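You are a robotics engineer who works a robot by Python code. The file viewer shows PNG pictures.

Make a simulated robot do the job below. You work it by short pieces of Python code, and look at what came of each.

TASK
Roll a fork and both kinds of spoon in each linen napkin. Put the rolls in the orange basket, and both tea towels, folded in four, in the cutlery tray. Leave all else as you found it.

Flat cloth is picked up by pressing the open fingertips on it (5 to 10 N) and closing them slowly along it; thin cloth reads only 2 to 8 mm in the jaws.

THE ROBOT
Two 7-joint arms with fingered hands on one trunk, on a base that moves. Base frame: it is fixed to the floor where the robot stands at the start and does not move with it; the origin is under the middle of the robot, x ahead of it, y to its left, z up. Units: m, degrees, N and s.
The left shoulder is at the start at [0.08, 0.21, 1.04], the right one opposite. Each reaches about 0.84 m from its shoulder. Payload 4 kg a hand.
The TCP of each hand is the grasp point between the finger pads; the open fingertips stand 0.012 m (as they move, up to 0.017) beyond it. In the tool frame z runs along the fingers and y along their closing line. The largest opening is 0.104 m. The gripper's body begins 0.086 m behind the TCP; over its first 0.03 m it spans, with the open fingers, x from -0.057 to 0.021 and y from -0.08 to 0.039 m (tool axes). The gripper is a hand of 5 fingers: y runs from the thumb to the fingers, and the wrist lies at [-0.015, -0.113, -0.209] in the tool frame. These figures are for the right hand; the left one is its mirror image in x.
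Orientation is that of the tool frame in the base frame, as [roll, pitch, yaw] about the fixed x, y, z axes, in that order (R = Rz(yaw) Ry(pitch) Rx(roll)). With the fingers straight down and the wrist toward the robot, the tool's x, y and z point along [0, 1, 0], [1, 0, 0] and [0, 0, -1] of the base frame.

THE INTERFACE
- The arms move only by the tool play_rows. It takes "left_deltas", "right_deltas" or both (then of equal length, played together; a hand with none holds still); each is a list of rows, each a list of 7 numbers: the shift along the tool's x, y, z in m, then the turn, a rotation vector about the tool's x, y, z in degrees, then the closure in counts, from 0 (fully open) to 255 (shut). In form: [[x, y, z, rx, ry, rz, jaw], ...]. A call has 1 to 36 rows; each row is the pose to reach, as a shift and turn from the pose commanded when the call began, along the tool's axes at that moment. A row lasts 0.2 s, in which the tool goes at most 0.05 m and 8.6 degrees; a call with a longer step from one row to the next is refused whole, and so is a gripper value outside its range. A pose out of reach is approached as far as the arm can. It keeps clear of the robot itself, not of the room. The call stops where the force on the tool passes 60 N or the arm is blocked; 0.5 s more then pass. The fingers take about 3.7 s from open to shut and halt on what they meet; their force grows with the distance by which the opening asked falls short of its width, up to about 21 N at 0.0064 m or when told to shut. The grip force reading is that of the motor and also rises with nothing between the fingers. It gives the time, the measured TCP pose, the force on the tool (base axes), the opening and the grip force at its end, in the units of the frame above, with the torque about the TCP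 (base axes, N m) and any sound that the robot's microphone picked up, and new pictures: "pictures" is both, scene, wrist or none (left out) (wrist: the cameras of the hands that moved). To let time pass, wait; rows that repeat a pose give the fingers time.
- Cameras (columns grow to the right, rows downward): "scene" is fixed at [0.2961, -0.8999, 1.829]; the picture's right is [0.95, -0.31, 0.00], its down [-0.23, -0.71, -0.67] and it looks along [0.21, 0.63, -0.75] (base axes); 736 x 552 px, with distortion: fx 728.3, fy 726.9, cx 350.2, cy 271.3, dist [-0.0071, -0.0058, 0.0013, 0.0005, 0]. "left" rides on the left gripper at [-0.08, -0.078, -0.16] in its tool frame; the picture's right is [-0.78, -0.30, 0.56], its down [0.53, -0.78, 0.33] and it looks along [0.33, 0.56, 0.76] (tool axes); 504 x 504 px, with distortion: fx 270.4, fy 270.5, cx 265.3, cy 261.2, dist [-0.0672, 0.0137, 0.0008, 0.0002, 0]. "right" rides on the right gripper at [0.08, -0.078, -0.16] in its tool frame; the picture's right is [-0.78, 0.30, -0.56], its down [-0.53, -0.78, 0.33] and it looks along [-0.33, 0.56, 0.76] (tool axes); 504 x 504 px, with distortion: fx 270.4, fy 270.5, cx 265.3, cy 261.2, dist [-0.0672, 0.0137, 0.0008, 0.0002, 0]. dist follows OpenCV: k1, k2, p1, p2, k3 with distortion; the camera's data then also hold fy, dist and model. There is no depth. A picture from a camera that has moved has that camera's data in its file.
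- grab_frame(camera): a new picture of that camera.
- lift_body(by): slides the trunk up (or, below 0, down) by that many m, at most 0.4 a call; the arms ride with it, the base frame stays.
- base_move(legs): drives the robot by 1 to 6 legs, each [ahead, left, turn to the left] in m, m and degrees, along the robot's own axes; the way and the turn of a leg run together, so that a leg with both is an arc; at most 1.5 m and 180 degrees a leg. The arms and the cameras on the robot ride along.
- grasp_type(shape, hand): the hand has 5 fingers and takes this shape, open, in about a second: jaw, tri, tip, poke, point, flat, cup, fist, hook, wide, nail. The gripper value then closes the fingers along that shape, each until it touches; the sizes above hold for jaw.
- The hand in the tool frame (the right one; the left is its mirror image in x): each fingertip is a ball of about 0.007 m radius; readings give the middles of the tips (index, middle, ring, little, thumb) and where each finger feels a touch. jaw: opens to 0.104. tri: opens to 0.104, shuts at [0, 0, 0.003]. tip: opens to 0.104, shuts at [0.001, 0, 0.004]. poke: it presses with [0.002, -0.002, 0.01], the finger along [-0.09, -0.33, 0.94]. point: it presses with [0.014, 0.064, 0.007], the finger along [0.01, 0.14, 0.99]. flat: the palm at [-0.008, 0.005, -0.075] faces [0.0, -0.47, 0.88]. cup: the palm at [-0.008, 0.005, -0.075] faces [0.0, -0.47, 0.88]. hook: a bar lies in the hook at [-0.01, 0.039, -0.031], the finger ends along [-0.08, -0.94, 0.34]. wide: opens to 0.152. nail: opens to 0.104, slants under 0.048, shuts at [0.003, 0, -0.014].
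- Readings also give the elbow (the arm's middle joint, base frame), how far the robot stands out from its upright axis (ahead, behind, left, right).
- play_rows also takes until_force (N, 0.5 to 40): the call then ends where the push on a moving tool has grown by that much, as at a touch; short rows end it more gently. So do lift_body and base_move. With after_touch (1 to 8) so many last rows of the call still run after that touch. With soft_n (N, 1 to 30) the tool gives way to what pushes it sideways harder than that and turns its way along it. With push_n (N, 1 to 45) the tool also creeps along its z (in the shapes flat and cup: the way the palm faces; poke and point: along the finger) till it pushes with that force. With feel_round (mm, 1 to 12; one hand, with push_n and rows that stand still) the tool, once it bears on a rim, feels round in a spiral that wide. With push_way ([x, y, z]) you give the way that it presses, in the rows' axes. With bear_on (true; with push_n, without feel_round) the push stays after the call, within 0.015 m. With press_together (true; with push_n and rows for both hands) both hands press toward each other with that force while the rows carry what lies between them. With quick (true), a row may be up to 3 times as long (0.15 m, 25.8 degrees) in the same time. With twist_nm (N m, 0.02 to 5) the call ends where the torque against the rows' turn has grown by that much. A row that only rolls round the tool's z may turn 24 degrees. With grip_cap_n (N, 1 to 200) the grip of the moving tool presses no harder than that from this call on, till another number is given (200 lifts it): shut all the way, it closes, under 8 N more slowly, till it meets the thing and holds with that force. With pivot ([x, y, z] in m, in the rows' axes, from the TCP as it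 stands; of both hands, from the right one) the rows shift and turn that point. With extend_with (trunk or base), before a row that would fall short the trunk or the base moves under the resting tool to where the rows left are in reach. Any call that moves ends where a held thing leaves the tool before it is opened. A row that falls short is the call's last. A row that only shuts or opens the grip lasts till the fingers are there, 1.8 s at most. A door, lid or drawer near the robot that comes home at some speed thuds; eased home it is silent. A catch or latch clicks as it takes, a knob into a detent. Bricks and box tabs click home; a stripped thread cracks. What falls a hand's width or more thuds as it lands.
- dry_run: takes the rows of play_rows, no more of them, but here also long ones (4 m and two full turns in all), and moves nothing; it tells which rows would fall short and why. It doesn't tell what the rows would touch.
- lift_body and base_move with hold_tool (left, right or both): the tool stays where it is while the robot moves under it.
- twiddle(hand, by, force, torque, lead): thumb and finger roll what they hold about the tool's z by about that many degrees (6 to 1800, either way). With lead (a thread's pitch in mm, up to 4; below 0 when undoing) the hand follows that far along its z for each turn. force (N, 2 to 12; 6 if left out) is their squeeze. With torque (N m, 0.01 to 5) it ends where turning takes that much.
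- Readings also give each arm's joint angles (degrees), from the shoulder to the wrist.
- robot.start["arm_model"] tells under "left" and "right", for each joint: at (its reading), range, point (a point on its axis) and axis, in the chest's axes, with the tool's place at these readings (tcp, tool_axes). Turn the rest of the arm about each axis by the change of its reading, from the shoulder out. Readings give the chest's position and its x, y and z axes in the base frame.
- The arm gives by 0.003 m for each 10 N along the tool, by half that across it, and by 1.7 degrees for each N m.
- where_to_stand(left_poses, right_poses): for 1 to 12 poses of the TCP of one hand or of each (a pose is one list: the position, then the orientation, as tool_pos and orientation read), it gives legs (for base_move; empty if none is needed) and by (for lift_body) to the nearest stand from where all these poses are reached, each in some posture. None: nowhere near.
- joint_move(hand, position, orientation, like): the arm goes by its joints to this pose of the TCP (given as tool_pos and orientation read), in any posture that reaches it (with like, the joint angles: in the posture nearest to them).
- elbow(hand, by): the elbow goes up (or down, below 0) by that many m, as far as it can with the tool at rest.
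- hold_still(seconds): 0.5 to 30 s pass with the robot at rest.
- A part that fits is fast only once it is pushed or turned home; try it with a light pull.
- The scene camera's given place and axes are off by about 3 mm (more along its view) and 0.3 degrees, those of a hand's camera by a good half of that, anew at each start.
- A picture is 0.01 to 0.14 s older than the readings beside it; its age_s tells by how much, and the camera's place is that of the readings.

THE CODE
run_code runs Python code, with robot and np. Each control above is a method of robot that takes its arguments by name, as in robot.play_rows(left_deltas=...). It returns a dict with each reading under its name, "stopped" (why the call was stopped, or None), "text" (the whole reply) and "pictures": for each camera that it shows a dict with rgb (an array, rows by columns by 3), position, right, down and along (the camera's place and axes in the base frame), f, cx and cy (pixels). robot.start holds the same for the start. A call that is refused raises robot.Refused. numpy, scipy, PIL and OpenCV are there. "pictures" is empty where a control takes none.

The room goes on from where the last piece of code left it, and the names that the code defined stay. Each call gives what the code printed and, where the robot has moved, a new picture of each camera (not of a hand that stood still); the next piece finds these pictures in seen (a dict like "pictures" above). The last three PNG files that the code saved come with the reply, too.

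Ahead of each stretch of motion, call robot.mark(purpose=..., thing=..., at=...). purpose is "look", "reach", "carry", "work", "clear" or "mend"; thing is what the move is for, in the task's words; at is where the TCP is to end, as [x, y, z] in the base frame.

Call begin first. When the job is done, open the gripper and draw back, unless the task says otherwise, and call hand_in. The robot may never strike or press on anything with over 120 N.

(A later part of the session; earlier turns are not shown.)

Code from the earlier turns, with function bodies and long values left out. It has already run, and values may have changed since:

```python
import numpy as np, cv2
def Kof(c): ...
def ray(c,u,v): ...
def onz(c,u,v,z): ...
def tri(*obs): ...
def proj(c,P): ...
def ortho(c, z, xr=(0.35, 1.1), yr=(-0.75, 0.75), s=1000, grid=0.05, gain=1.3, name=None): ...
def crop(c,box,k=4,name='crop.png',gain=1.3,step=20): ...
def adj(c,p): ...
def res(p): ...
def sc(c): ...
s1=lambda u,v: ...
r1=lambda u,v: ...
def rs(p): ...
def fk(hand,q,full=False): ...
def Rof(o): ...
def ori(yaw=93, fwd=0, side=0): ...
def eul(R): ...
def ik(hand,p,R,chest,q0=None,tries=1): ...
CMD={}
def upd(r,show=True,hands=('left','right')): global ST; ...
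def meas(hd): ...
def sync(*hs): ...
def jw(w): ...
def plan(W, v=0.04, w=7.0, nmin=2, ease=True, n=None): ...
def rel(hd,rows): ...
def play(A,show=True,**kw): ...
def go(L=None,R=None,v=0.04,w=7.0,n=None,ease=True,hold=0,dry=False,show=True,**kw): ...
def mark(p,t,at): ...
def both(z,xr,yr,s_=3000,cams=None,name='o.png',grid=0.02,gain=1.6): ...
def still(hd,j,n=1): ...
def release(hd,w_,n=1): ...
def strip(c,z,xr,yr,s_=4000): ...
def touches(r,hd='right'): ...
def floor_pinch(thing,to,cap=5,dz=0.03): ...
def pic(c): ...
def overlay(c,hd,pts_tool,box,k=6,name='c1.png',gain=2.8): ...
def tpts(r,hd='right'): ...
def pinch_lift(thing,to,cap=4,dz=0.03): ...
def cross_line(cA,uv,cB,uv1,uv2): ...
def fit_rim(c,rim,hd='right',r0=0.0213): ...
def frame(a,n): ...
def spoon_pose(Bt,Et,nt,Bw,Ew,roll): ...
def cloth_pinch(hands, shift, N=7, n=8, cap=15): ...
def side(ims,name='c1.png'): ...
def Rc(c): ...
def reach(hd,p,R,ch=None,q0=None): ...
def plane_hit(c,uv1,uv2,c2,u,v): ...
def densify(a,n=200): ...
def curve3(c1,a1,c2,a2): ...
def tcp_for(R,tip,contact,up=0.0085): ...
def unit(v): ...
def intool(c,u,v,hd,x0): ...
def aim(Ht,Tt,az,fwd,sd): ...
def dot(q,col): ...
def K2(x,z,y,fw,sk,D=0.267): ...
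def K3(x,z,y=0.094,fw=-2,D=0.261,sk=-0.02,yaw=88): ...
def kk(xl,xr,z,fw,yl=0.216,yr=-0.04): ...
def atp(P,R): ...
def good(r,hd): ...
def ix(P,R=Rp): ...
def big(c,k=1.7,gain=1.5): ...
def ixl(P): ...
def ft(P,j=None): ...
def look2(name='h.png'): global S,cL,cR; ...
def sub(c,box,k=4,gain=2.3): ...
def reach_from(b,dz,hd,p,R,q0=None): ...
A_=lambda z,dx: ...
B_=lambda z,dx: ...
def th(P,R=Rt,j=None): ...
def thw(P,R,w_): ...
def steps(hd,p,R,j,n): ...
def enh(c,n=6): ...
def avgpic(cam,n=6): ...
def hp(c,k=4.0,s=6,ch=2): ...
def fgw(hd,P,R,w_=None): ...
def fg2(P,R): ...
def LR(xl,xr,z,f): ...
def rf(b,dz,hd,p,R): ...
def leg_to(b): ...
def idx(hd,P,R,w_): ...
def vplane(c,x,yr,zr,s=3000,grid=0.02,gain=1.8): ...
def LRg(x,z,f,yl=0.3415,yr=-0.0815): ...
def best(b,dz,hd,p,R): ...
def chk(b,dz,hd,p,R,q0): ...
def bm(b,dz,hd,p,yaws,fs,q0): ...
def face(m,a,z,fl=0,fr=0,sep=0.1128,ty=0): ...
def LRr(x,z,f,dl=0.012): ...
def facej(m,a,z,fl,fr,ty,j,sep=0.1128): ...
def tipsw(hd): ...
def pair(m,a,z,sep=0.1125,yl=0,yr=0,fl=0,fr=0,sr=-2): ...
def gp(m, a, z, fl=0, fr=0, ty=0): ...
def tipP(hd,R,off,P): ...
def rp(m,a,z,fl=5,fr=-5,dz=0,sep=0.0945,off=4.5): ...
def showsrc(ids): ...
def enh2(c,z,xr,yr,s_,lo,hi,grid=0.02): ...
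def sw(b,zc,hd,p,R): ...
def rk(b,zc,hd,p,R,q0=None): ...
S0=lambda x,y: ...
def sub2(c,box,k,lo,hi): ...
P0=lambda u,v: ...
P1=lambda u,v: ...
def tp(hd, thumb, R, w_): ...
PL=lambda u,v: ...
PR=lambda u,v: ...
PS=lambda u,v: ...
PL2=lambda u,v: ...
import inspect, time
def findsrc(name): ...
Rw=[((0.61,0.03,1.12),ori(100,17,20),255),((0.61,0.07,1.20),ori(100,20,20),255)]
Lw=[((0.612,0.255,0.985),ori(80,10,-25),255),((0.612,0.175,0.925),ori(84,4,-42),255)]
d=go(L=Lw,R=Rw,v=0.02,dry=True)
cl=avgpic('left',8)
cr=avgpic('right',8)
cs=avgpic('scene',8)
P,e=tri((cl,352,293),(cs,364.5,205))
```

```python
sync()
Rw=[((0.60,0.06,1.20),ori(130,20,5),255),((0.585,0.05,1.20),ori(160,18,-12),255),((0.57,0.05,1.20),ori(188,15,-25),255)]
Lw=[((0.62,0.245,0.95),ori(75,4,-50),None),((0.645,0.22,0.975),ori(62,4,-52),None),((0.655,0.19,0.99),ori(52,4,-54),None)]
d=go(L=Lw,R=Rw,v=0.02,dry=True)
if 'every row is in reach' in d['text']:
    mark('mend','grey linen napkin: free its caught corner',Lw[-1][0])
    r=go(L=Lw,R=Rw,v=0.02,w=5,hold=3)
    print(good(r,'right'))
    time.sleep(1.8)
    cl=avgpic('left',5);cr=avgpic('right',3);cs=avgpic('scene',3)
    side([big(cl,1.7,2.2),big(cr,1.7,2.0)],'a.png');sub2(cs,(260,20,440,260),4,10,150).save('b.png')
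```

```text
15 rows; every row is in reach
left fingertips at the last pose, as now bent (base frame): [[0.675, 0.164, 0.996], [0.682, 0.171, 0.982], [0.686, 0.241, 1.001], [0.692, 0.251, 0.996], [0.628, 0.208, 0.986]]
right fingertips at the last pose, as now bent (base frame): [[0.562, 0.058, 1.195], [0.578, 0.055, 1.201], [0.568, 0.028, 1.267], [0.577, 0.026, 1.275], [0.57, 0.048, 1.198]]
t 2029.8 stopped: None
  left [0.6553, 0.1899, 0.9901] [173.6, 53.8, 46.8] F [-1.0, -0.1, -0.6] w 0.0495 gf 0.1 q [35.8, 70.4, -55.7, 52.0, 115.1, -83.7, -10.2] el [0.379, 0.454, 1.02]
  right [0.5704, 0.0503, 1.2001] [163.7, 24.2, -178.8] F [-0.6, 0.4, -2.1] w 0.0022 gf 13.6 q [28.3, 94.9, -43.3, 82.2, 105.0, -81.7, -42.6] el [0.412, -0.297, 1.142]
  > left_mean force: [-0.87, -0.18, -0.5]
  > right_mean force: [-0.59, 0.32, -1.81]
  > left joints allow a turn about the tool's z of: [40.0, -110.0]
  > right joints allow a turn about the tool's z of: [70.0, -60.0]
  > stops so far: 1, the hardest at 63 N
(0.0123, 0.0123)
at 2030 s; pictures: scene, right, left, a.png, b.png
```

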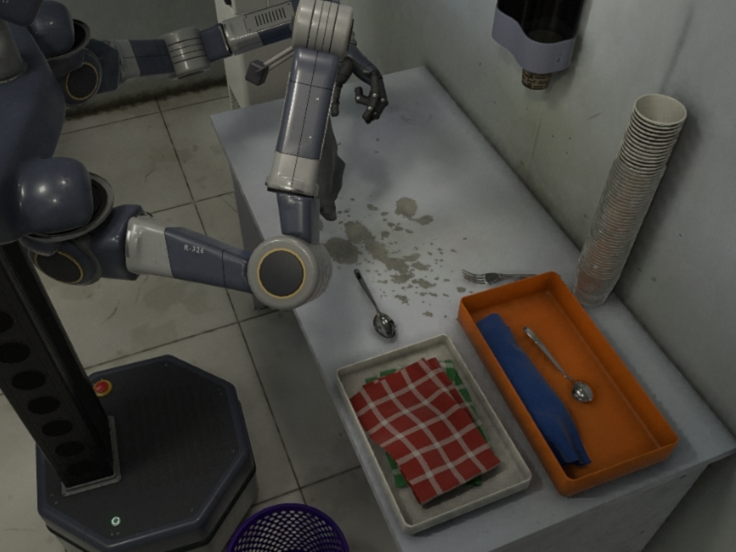

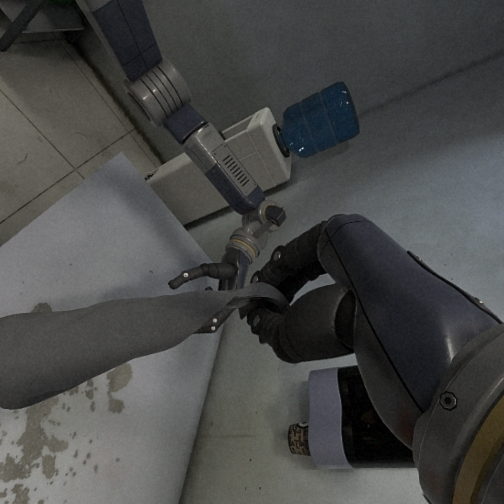

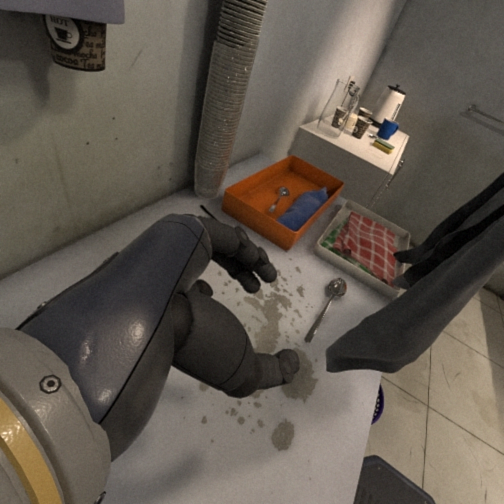

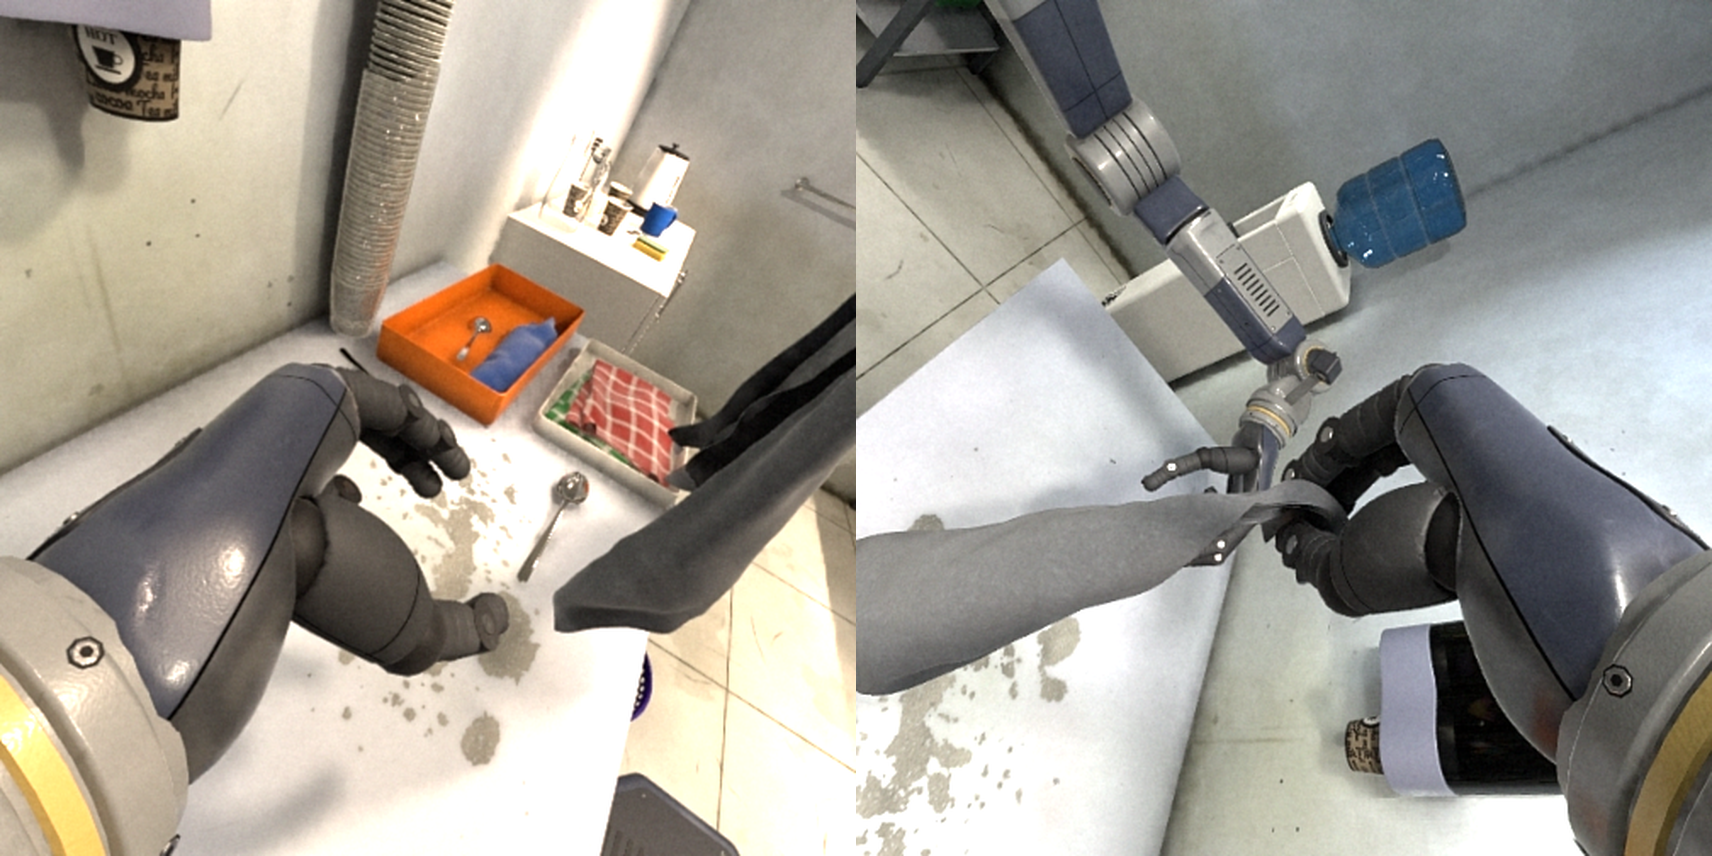

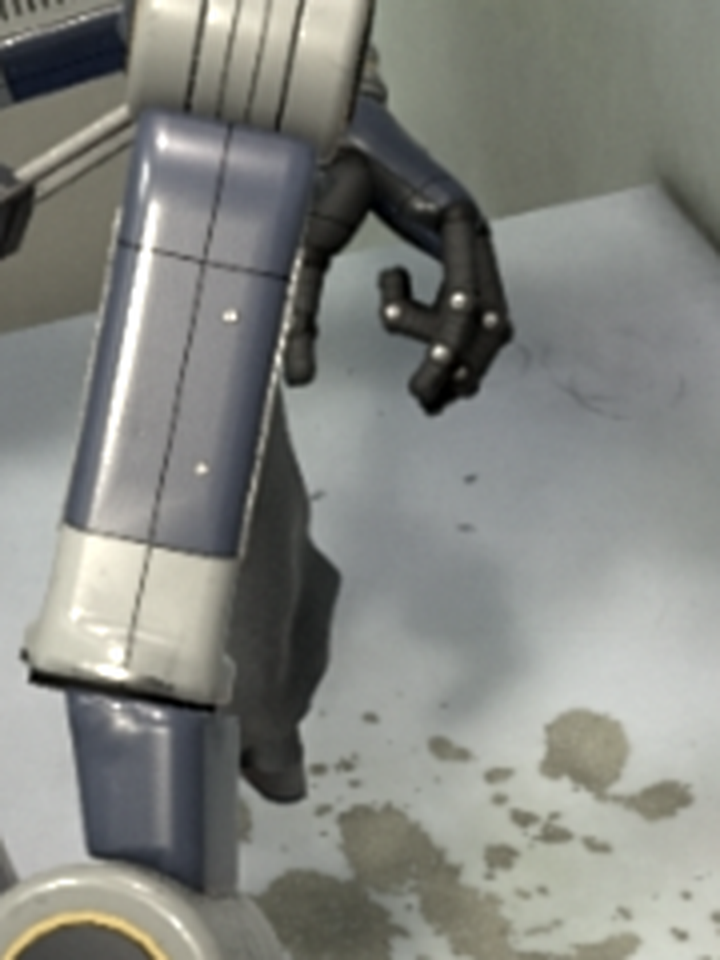

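```python
cl=avgpic('left',12);cr=avgpic('right',6);cs=avgpic('scene',6)
sub2(cl,(310,160,504,390),6,10,65).save('a.png')
side([sub2(cr,(140,260,300,360),6,20,120),sub2(cs,(300,110,380,230),7,15,110)],'b.png')
```

```text
at 2030 s; pictures: a.png, b.png
```

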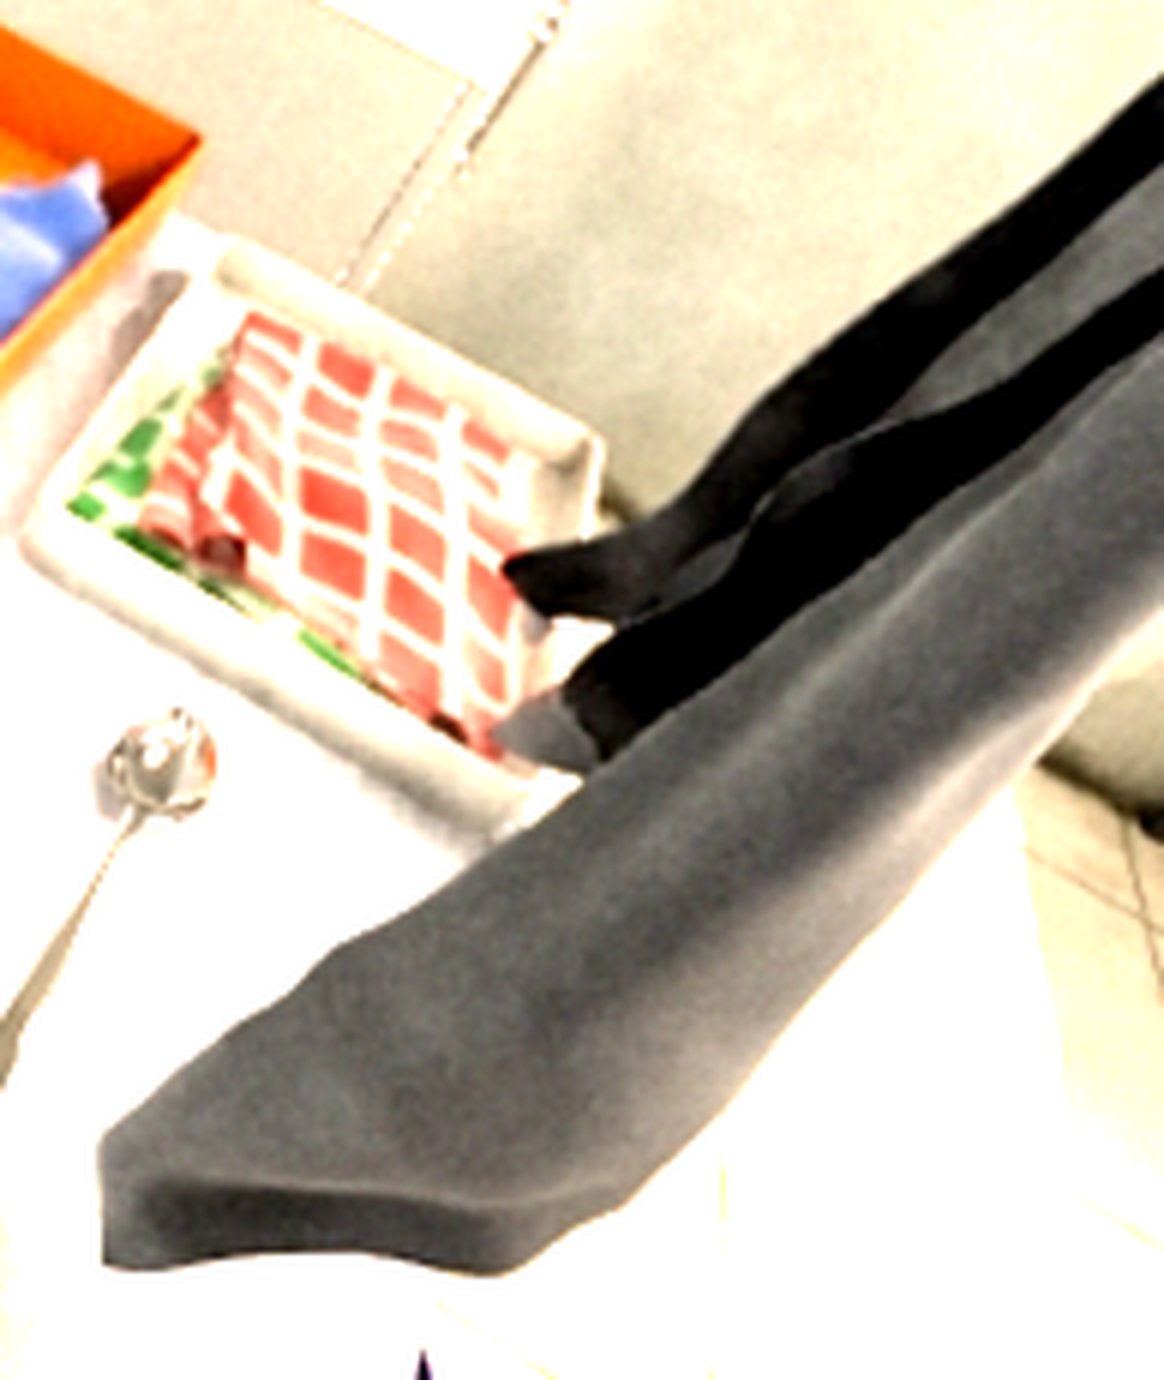

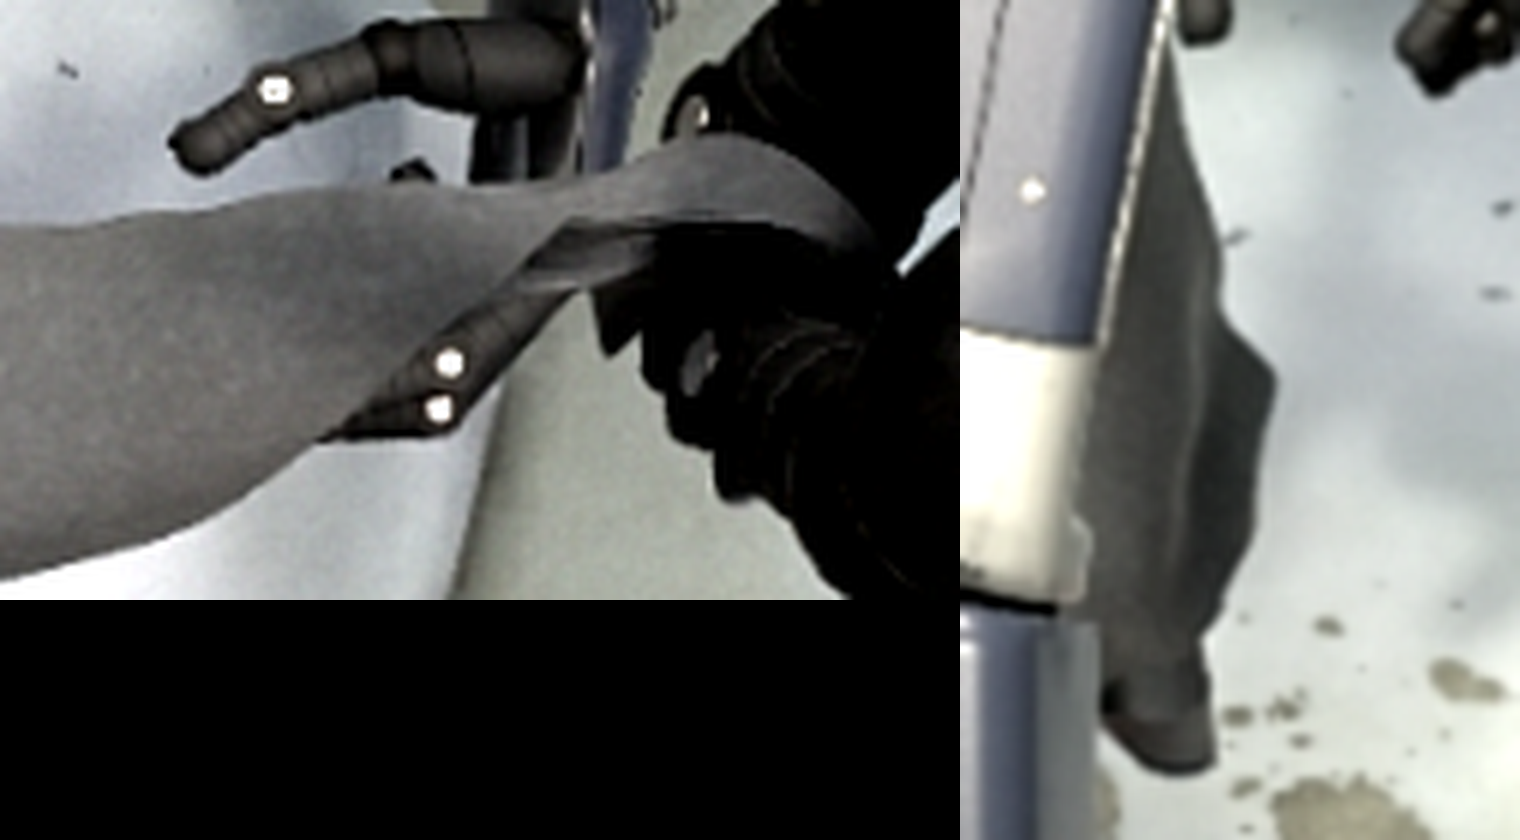

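```python
Ls={'n1':(310+103/6,160+1262/6),'n2':(310+100/6,160+1145/6),'n3':(310+490/6,160+1275/6),'mid':(310+490/6,160+742/6),'far':(310+503/6,160+570/6),'far2':(310+535/6,160+612/6)}
Ss={'pt':(300+(1277-960)/7,110+380/7),'k':(300+(1255-960)/7,110+535/7),'bot':(300+(1215-960)/7,110+765/7),'botL':(300+(1100-960)/7,110+710/7),'neck':(300+(1200-960)/7,110+640/7)}
for a,u in Ls.items():
    for b,v in Ss.items():
        P,e=tri((cl,*u),(cs,*v))
        if e[0]<0.008: print(a,b,P,e,round(float(np.linalg.norm(P-meas('right')[0])),3))
print(cl['position'])
```

```text
n1 botL [0.5646 0.0987 0.8405] [0.0063, 0.0063] 0.363
n1 neck [0.5815 0.1056 0.8558] [0.0078, 0.0078] 0.349
n2 k [0.5984 0.1072 0.8883] [0.0079, 0.0079] 0.318
n2 bot [0.5824 0.0709 0.8391] [0.0005, 0.0005] 0.362
n2 neck [0.5864 0.0924 0.8662] [0.0005, 0.0005] 0.337
mid k [0.5775 0.0303 0.9595] [0.0054, 0.0054] 0.242
mid bot [ 0.5593 -0.0161  0.9272] [0.0018, 0.0018] 0.281
mid neck [0.5648 0.0108 0.9449] [0.0026, 0.0026] 0.258
far pt [0.593  0.0422 0.9975] [0.0001, 0.0001] 0.204
far k [0.582  0.0087 0.9781] [0.0054, 0.0054] 0.226
far2 pt [0.5892 0.0445 0.996 ] [0.0044, 0.0044] 0.205
far2 k [0.5777 0.0111 0.9763] [0.0004, 0.0004] 0.227
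[0.6369 0.3093 1.1433]
at 2030 s; pictures: none, as the robot has not moved
```

```python
sync()
for yr,yl in ((228,38),(220,40),(215,42)):
    Rw=[((0.565,0.06,1.20),ori((188+yr)/2,12,-26),255),((0.555,0.07,1.20),ori(yr,6,-28),255)]
    Lw=[((0.655,0.17,0.995),ori(46,3,-52),None),((0.645,0.145,1.0),ori(yl,2,-48),None)]
    d=go(L=Lw,R=Rw,v=0.02,dry=True)
    if 'every row is in reach' in d['text']:break
if 'every row is in reach' in d['text']:
    mark('mend','grey linen napkin: take its side corner',Lw[-1][0])
    r=go(L=Lw,R=Rw,v=0.015,w=4,hold=3)
    print(good(r,'right'))
    time.sleep(1.8)
    cl=avgpic('left',10);cr=avgpic('right',3);cs=avgpic('scene',3)
    sub2(cl,(240,120,504,420),4,8,70).save('a.png');sub2(cs,(260,20,440,260),4,10,150).save('b.png')
```

```text
8 rows; every row is in reach
left fingertips at the last pose, as now bent (base frame): [[0.658, 0.115, 1.005], [0.667, 0.121, 0.992], [0.686, 0.186, 1.018], [0.695, 0.195, 1.014], [0.623, 0.17, 0.997]]
right fingertips at the last pose, as now bent (base frame): [[0.546, 0.07, 1.193], [0.558, 0.079, 1.201], [0.557, 0.056, 1.269], [0.565, 0.061, 1.278], [0.557, 0.068, 1.198]]
t 2033.7 stopped: None
  left [0.6452, 0.1453, 1.0003] [176.4, 48.4, 35.2] F [-1.7, -0.2, -0.4] w 0.0495 gf 0.1 q [25.1, 76.6, -55.8, 43.6, 114.7, -91.4, -17.0] el [0.418, 0.414, 1.051]
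  right [0.555, 0.0701, 1.2002] [173.2, 28.0, -135.2] F [-0.4, -1.0, -2.6] w 0.0022 gf 14.5 q [13.5, 98.8, -41.5, 58.0, 116.8, -105.4, -81.2] el [0.442, -0.226, 1.163]
  > left_mean force: [-1.66, -0.25, -0.34]
  > right_mean force: [-0.38, -1.04, -2.59]
  > left joints allow a turn about the tool's z of: [30.0, -110.0]
  > right joints allow a turn about the tool's z of: [100.0, -20.0]
  > stops so far: 1, the hardest at 63 N
(0.0123, 0.0123)
at 2034 s; pictures: scene, right, left, a.png, b.png
```

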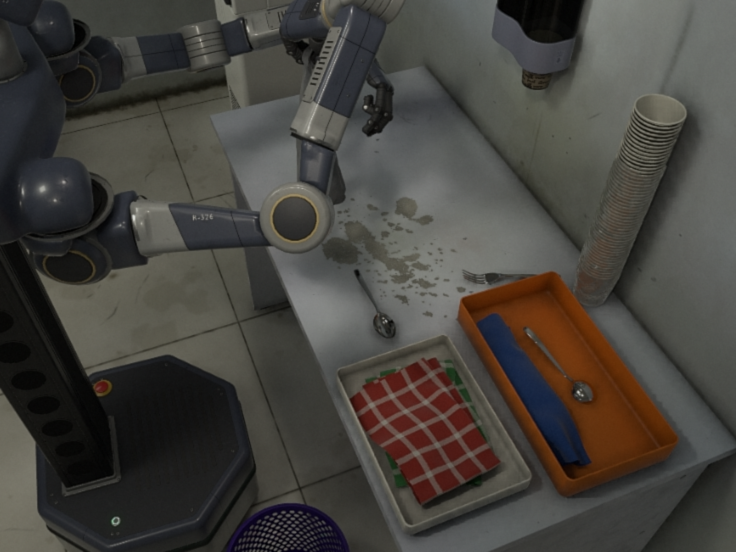

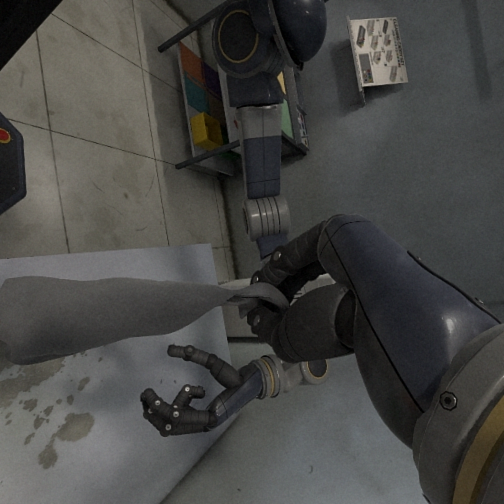

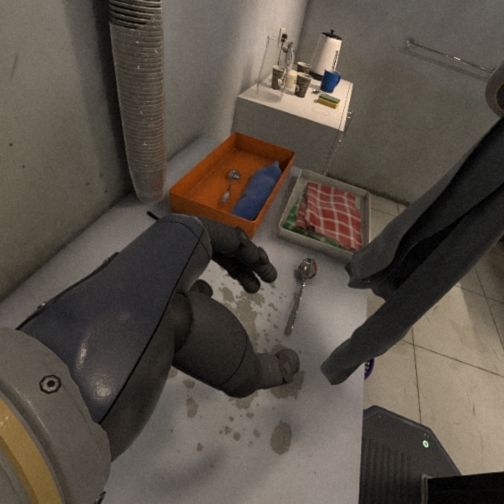

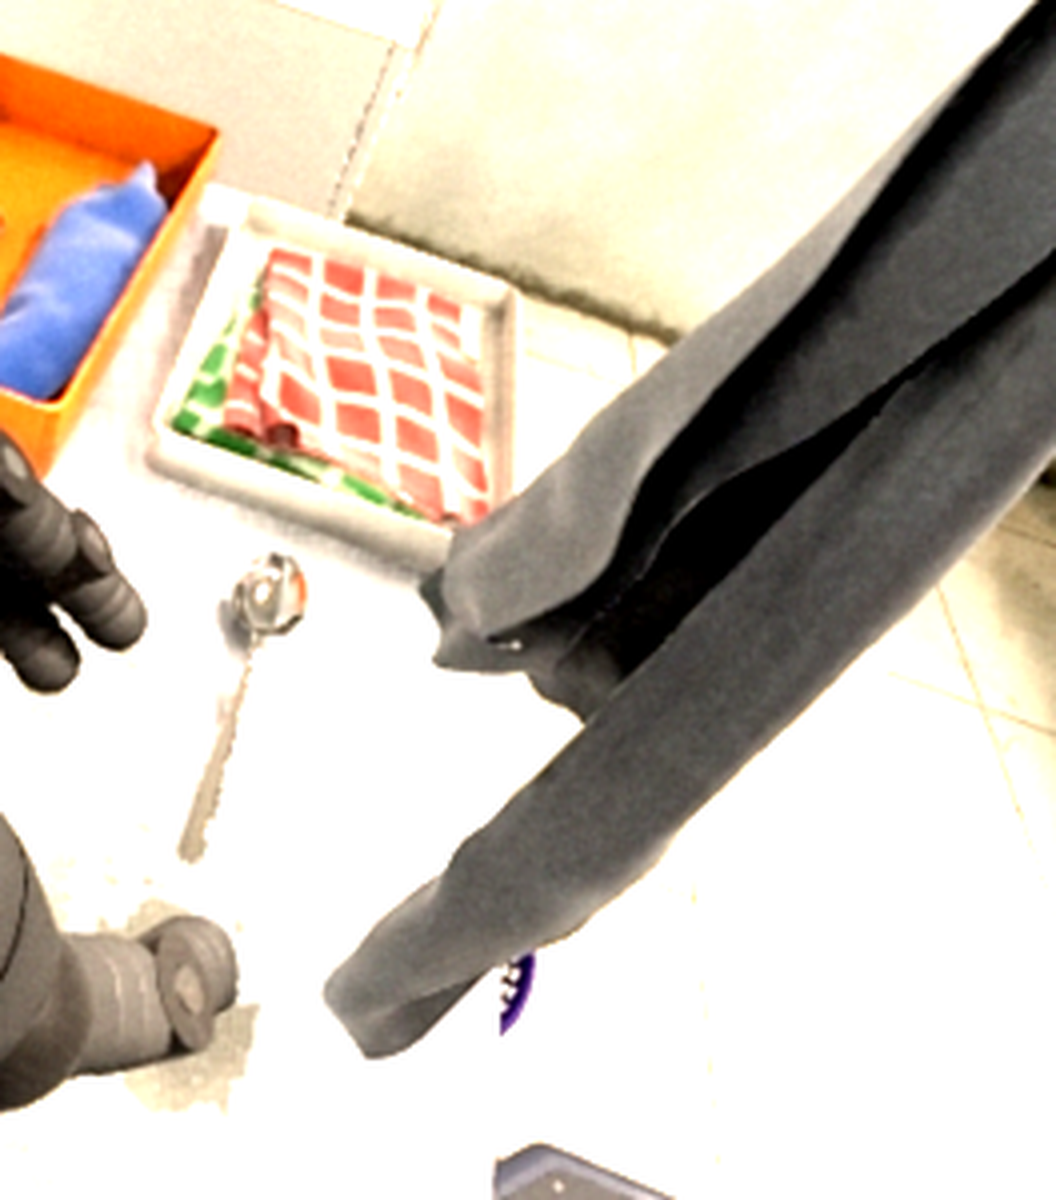

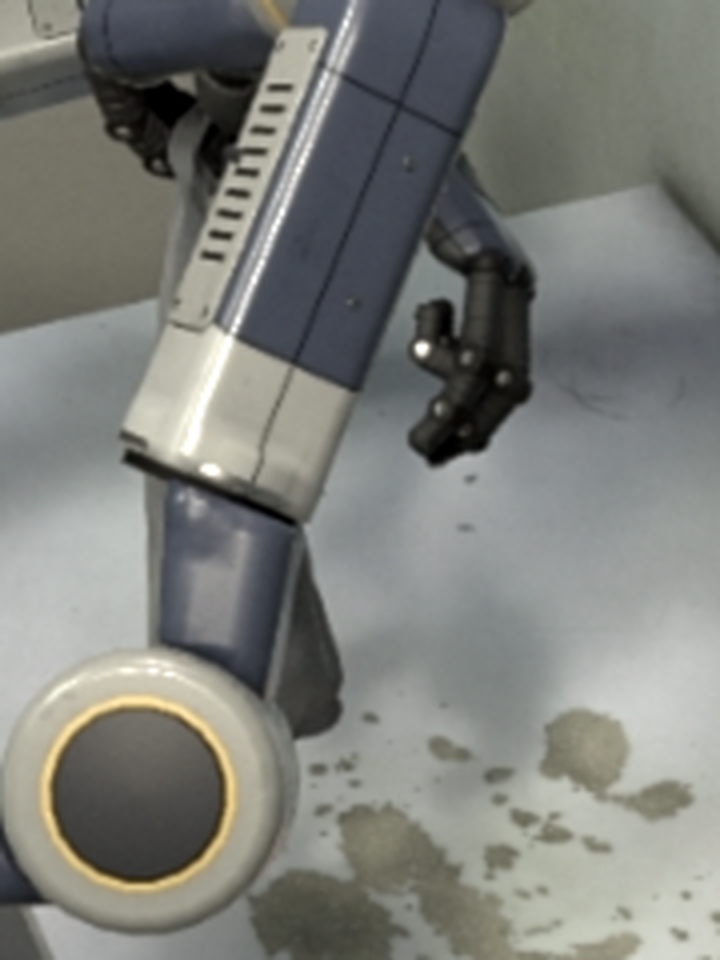

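```python
T=meas('right')[0]
for nm,uv in [('c1',(600,580)),('c2',(490,635)),('c3',(455,535)),('e',(650,470)),('m',(435,660))]:
    u=(240+uv[0]/4,120+uv[1]/4)
    for z in (1.05,1.02,0.9975,0.97,0.94):
        P=onz(cl,*u,z);print(nm,z,P.round(3),round(float(np.linalg.norm(P-T)),3),proj(cr,P).round(0))
cr=avgpic('right',6)
side([sub2(cr,(0,260,150,380),6,30,110),sub2(cl,(330,215,430,315),9,8,60)],'a.png')
```

```text
c1 1.05 [0.585 0.109 1.05 ] 0.158 [[160. 337.]]
c1 1.02 [0.569 0.071 1.02 ] 0.181 [[110. 331.]]
c1 0.9975 [0.557 0.042 0.998] 0.205 [[ 68. 326.]]
c1 0.97 [0.542 0.007 0.97 ] 0.239 [[ 12. 320.]]
c1 0.94 [ 0.525 -0.031  0.94 ] 0.281 [[-58. 312.]]
c2 1.05 [0.602 0.131 1.05 ] 0.169 [[177. 346.]]
c2 1.02 [0.591 0.099 1.02 ] 0.186 [[136. 344.]]
c2 0.9975 [0.582 0.075 0.998] 0.205 [[103. 342.]]
c2 0.97 [0.571 0.045 0.97 ] 0.232 [[ 60. 339.]]
c2 0.94 [0.559 0.013 0.94 ] 0.266 [[  9. 336.]]
c3 1.05 [0.61  0.113 1.05 ] 0.166 [[166. 358.]]
c3 1.02 [0.6   0.075 1.02 ] 0.186 [[118. 360.]]
c3 0.9975 [0.593 0.047 0.998] 0.208 [[ 78. 361.]]
c3 0.97 [0.584 0.013 0.97 ] 0.239 [[ 25. 363.]]
c3 0.94 [ 0.575 -0.025  0.94 ] 0.278 [[-40. 365.]]
e 1.05 [0.576 0.073 1.05 ] 0.152 [[131. 338.]]
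e 1.02 [0.557 0.025 1.02 ] 0.186 [[ 61. 331.]]
e 0.9975 [ 0.543 -0.011  0.998] 0.219 [[ -1. 326.]]
e 0.97 [ 0.526 -0.055  0.97 ] 0.264 [[-94. 318.]]
e 0.94 [ 0.507 -0.103  0.94 ] 0.316 [[-262.  310.]]
m 1.05 [0.61  0.141 1.05 ] 0.175 [[184. 350.]]
m 1.02 [0.6   0.111 1.02 ] 0.19 [[146. 349.]]
m 0.9975 [0.593 0.089 0.998] 0.207 [[115. 348.]]
m 0.97 [0.584 0.061 0.97 ] 0.232 [[ 77. 347.]]
m 0.94 [0.575 0.031 0.94 ] 0.264 [[ 32. 346.]]
at 2034 s; pictures: a.png
```

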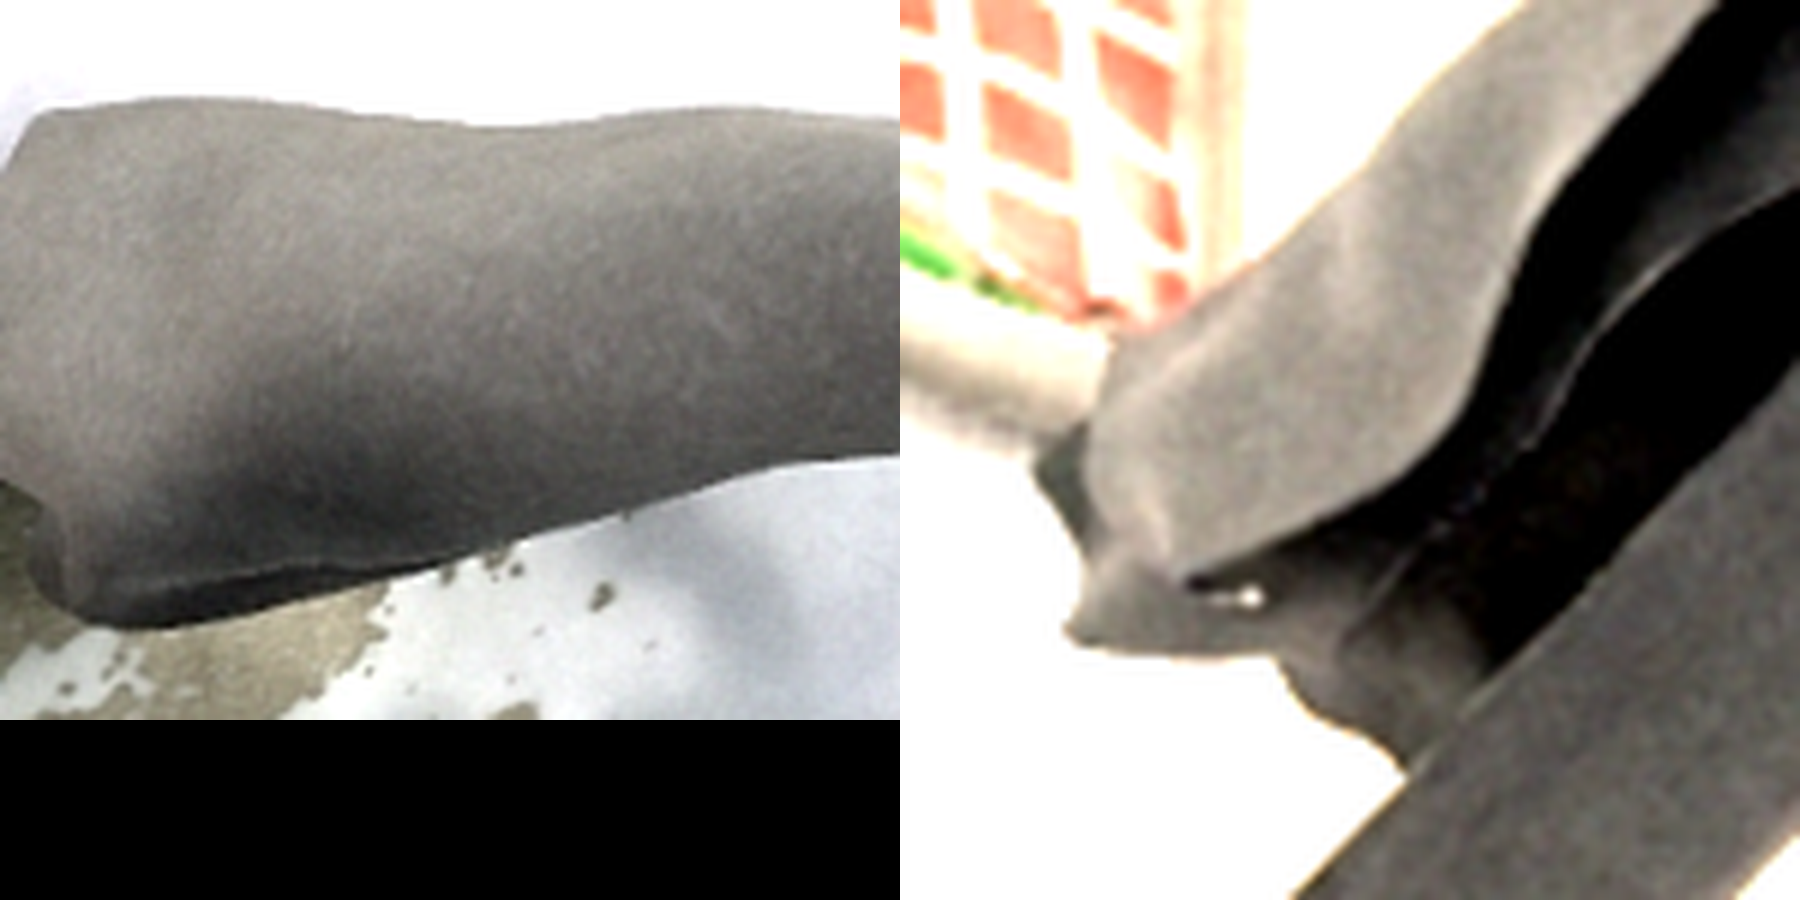

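```python
sync()
Rg=ori(62,2,-50)
tgt=np.array([0.585,0.066,1.008]);ap=np.array([np.cos(np.radians(62)),np.sin(np.radians(62)),0])
Lw=[((0.625,0.135,1.003),ori(52,2,-49),jw(0.04)),(tgt+ap*0.035,Rg,jw(0.036))]
d=go(L=Lw,v=0.02,dry=True)
if 'every row is in reach' in d['text']:
    mark('mend','grey linen napkin: take its side corner',tgt)
    r=go(L=Lw,v=0.012,w=4,hold=1)
    cl0=cl
    cl=avgpic('left',10);cr=avgpic('right',5)
    side([sub2(cl,(230,170,450,400),4,6,65),sub2(cr,(0,240,220,430),4,15,110)],'a.png')
    print(proj(cl,[0.582,0.075,0.9975]),tipsw('left'))
```

```text
7 rows; every row is in reach
left fingertips at the last pose, as now bent (base frame): [[0.625, 0.074, 1.012], [0.631, 0.084, 0.999], [0.622, 0.151, 1.024], [0.627, 0.163, 1.02], [0.571, 0.11, 1.004]]
t 2036.0 stopped: None
  left [0.6007, 0.0966, 1.0078] [177.2, 49.7, 59.8] F [-0.1, -0.2, 0.3] w 0.0363 gf 0.1 q [41.2, 67.4, -63.9, 85.6, 100.3, -63.5, 21.5] el [0.357, 0.471, 1.009]
  > left joints allow a turn about the tool's z of: [100.0, -130.0]
  > stops so far: 1, the hardest at 63 N
[[304.22586625 319.86401381]] [[0.6183, 0.0779, 1.0126], [0.626, 0.0871, 0.9991], [0.5766, 0.1062, 1.0048]]
at 2036 s; pictures: scene, left, a.png
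```

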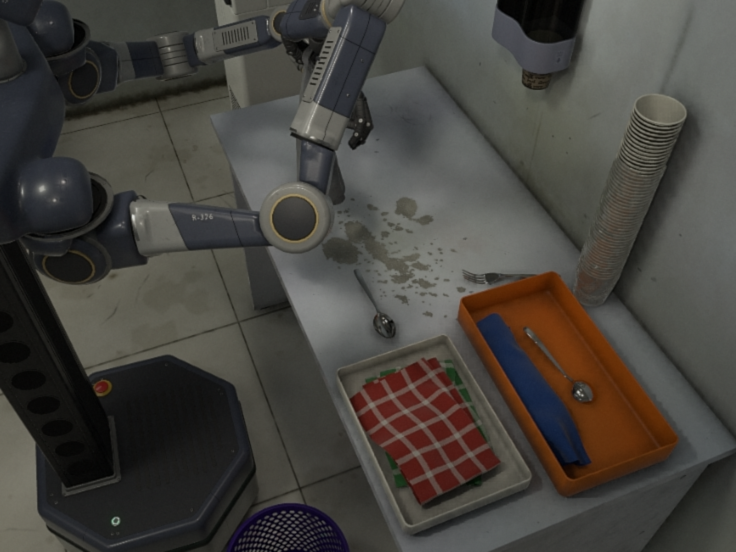

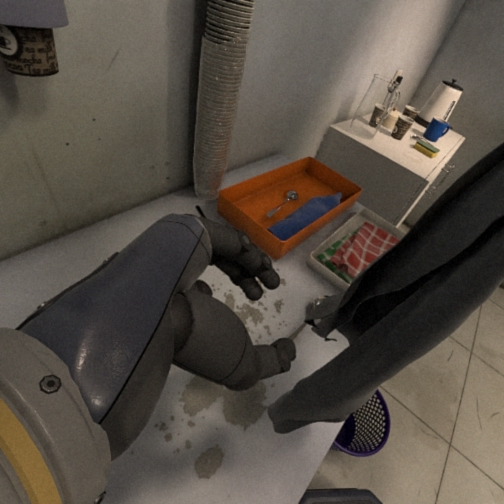

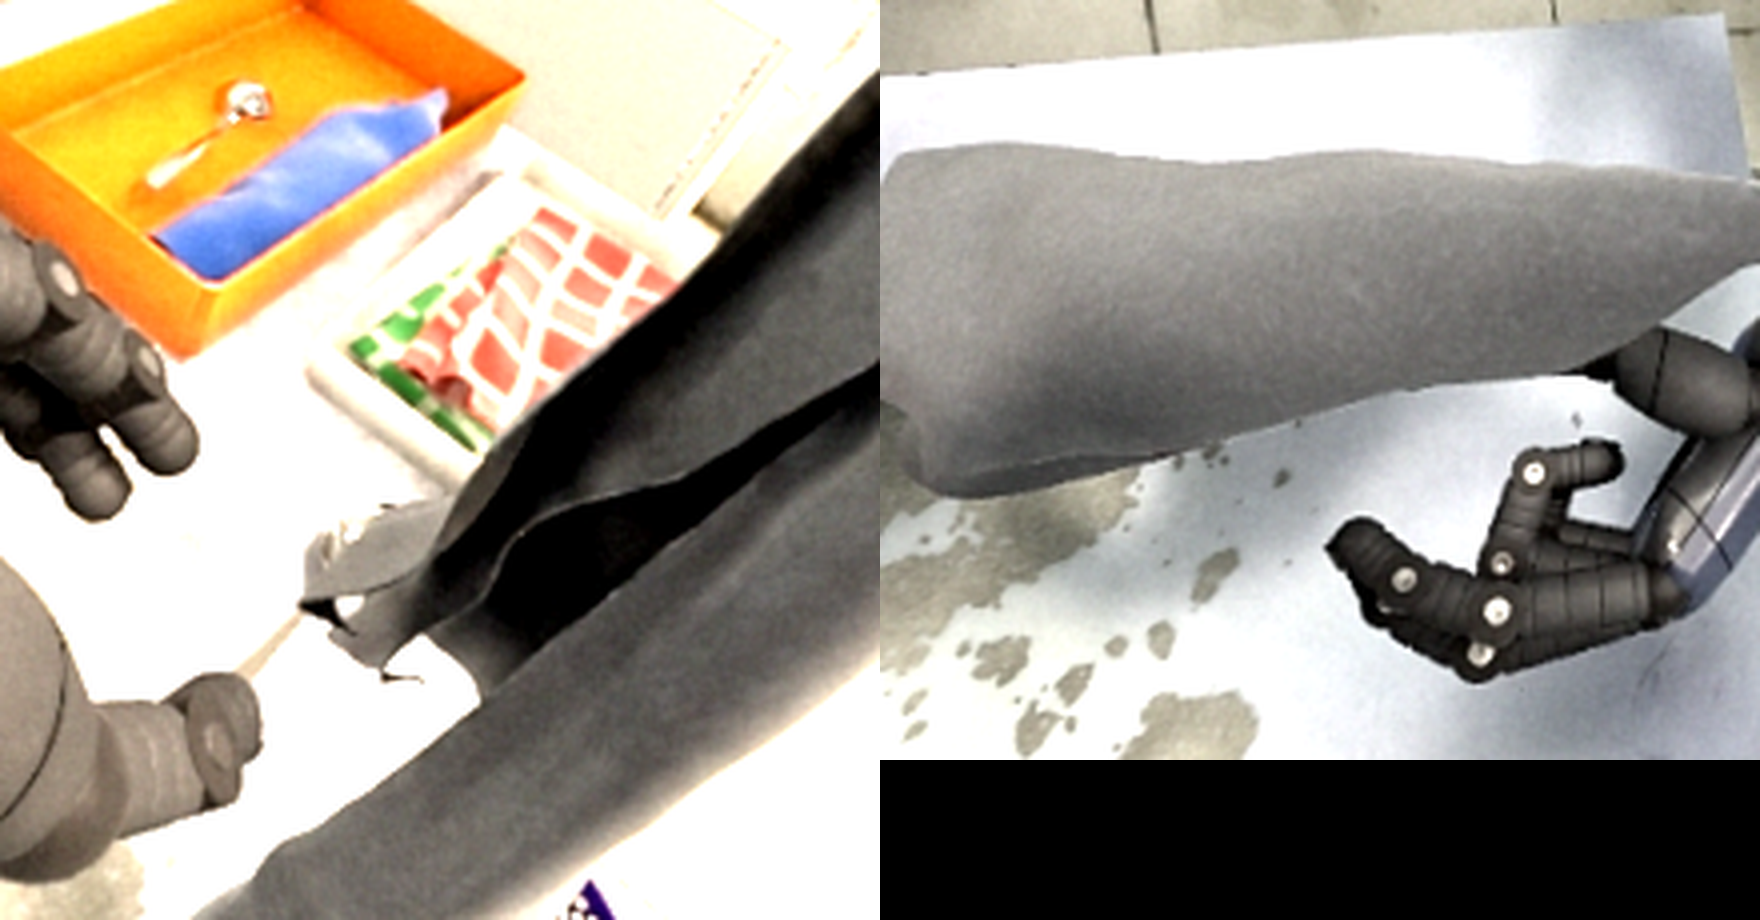

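```python
print('Q',tri((cl,305,321),(cl0,362.5,278.8)))
print('e2',tri((cl,362,300),(cl0,415,245)))
print('e1',tri((cl,230+430/4,170+560/4),(cl0,390,265)))
print('e1b',tri((cl,230+545/4,170+400/4),(cl0,240+650/4,120+470/4)))
print('m',tri((cl,326,340),(cl0,240+435/4,120+660/4)),tri((cl,312,329),(cl0,240+435/4,120+660/4)))
sub2(cl,(285,260,385,360),10,6,70).save('a.png')
```

```text
Q (array([0.5813, 0.0742, 0.9964]), [0.0003, 0.0003])
e2 (array([0.5603, 0.0644, 1.0423]), [0.0002, 0.0002])
e1 (array([0.5674, 0.0647, 1.0171]), [0.0018, 0.0018])
e1b (array([0.5691, 0.0476, 1.0417]), [0.0067, 0.0067])
m (array([0.5631, 0.0086, 0.9115]), [0.0051, 0.0051]) (array([0.5771, 0.0411, 0.9488]), [0.0008, 0.0008])
at 2036 s; pictures: a.png
```

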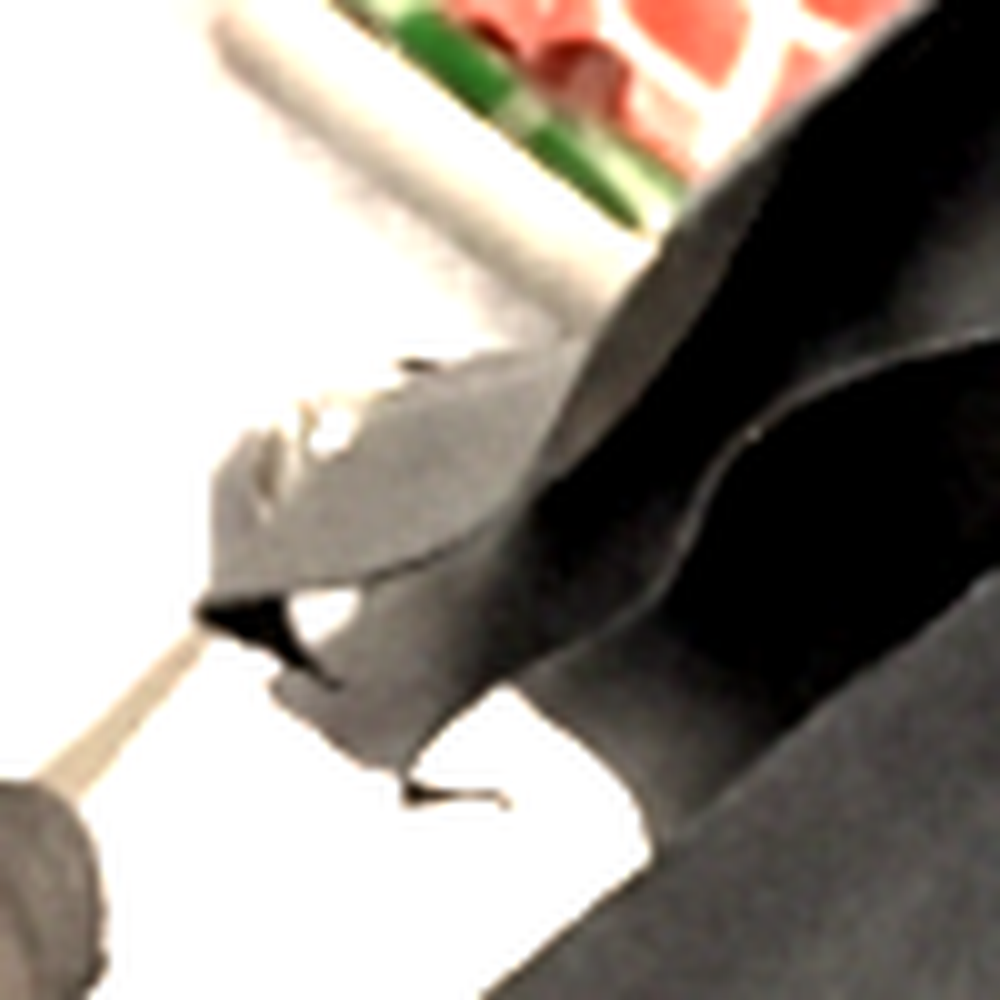

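```python
sync()
tgt=np.array([0.580,0.0665,1.002])
mark('mend','grey linen napkin: take its side corner',tgt)
r=go(L=[(tgt,ori(62,2,-50),jw(0.034))],v=0.01,show=False)
cl1=avgpic('left',4)
p,R=CMD['left']
r=play({'left':[(p,R,j) for j in (195,215,235,250,255,255,255)]},grip_cap_n=14)
print(r['left_fingertips'],good(r,'left'))
cl=avgpic('left',6)
side([sub2(cl1,(200,220,380,400),5,6,65),sub2(cl,(200,220,380,400),5,6,65)],'a.png')
```

```text
t 2041.4 stopped: None
  left [0.5803, 0.0664, 1.0019] [177.0, 50.2, 59.6] F [0.6, 0.7, -0.1] w 0.0055 gf 14.2 q [40.4, 66.4, -66.8, 90.8, 96.9, -59.2, 27.2] el [0.358, 0.468, 1.004]
  > left_mean force: [0.62, 0.77, -0.02]
  > right_mean force: [-0.42, -0.7, -2.4]
  > left joints allow a turn about the tool's z of: [110.0, -140.0]
  > stops so far: 1, the hardest at 63 N
[[-0.0079, 0.0081, 0.0026], [0.0084, 0.0082, 0.0032], [0.0252, -0.0054, -0.0641], [0.0367, -0.0056, -0.07], [-0.0006, -0.0019, 0.0004]] (0.0126, 0.0126)
at 2042 s; pictures: scene, left, a.png
```

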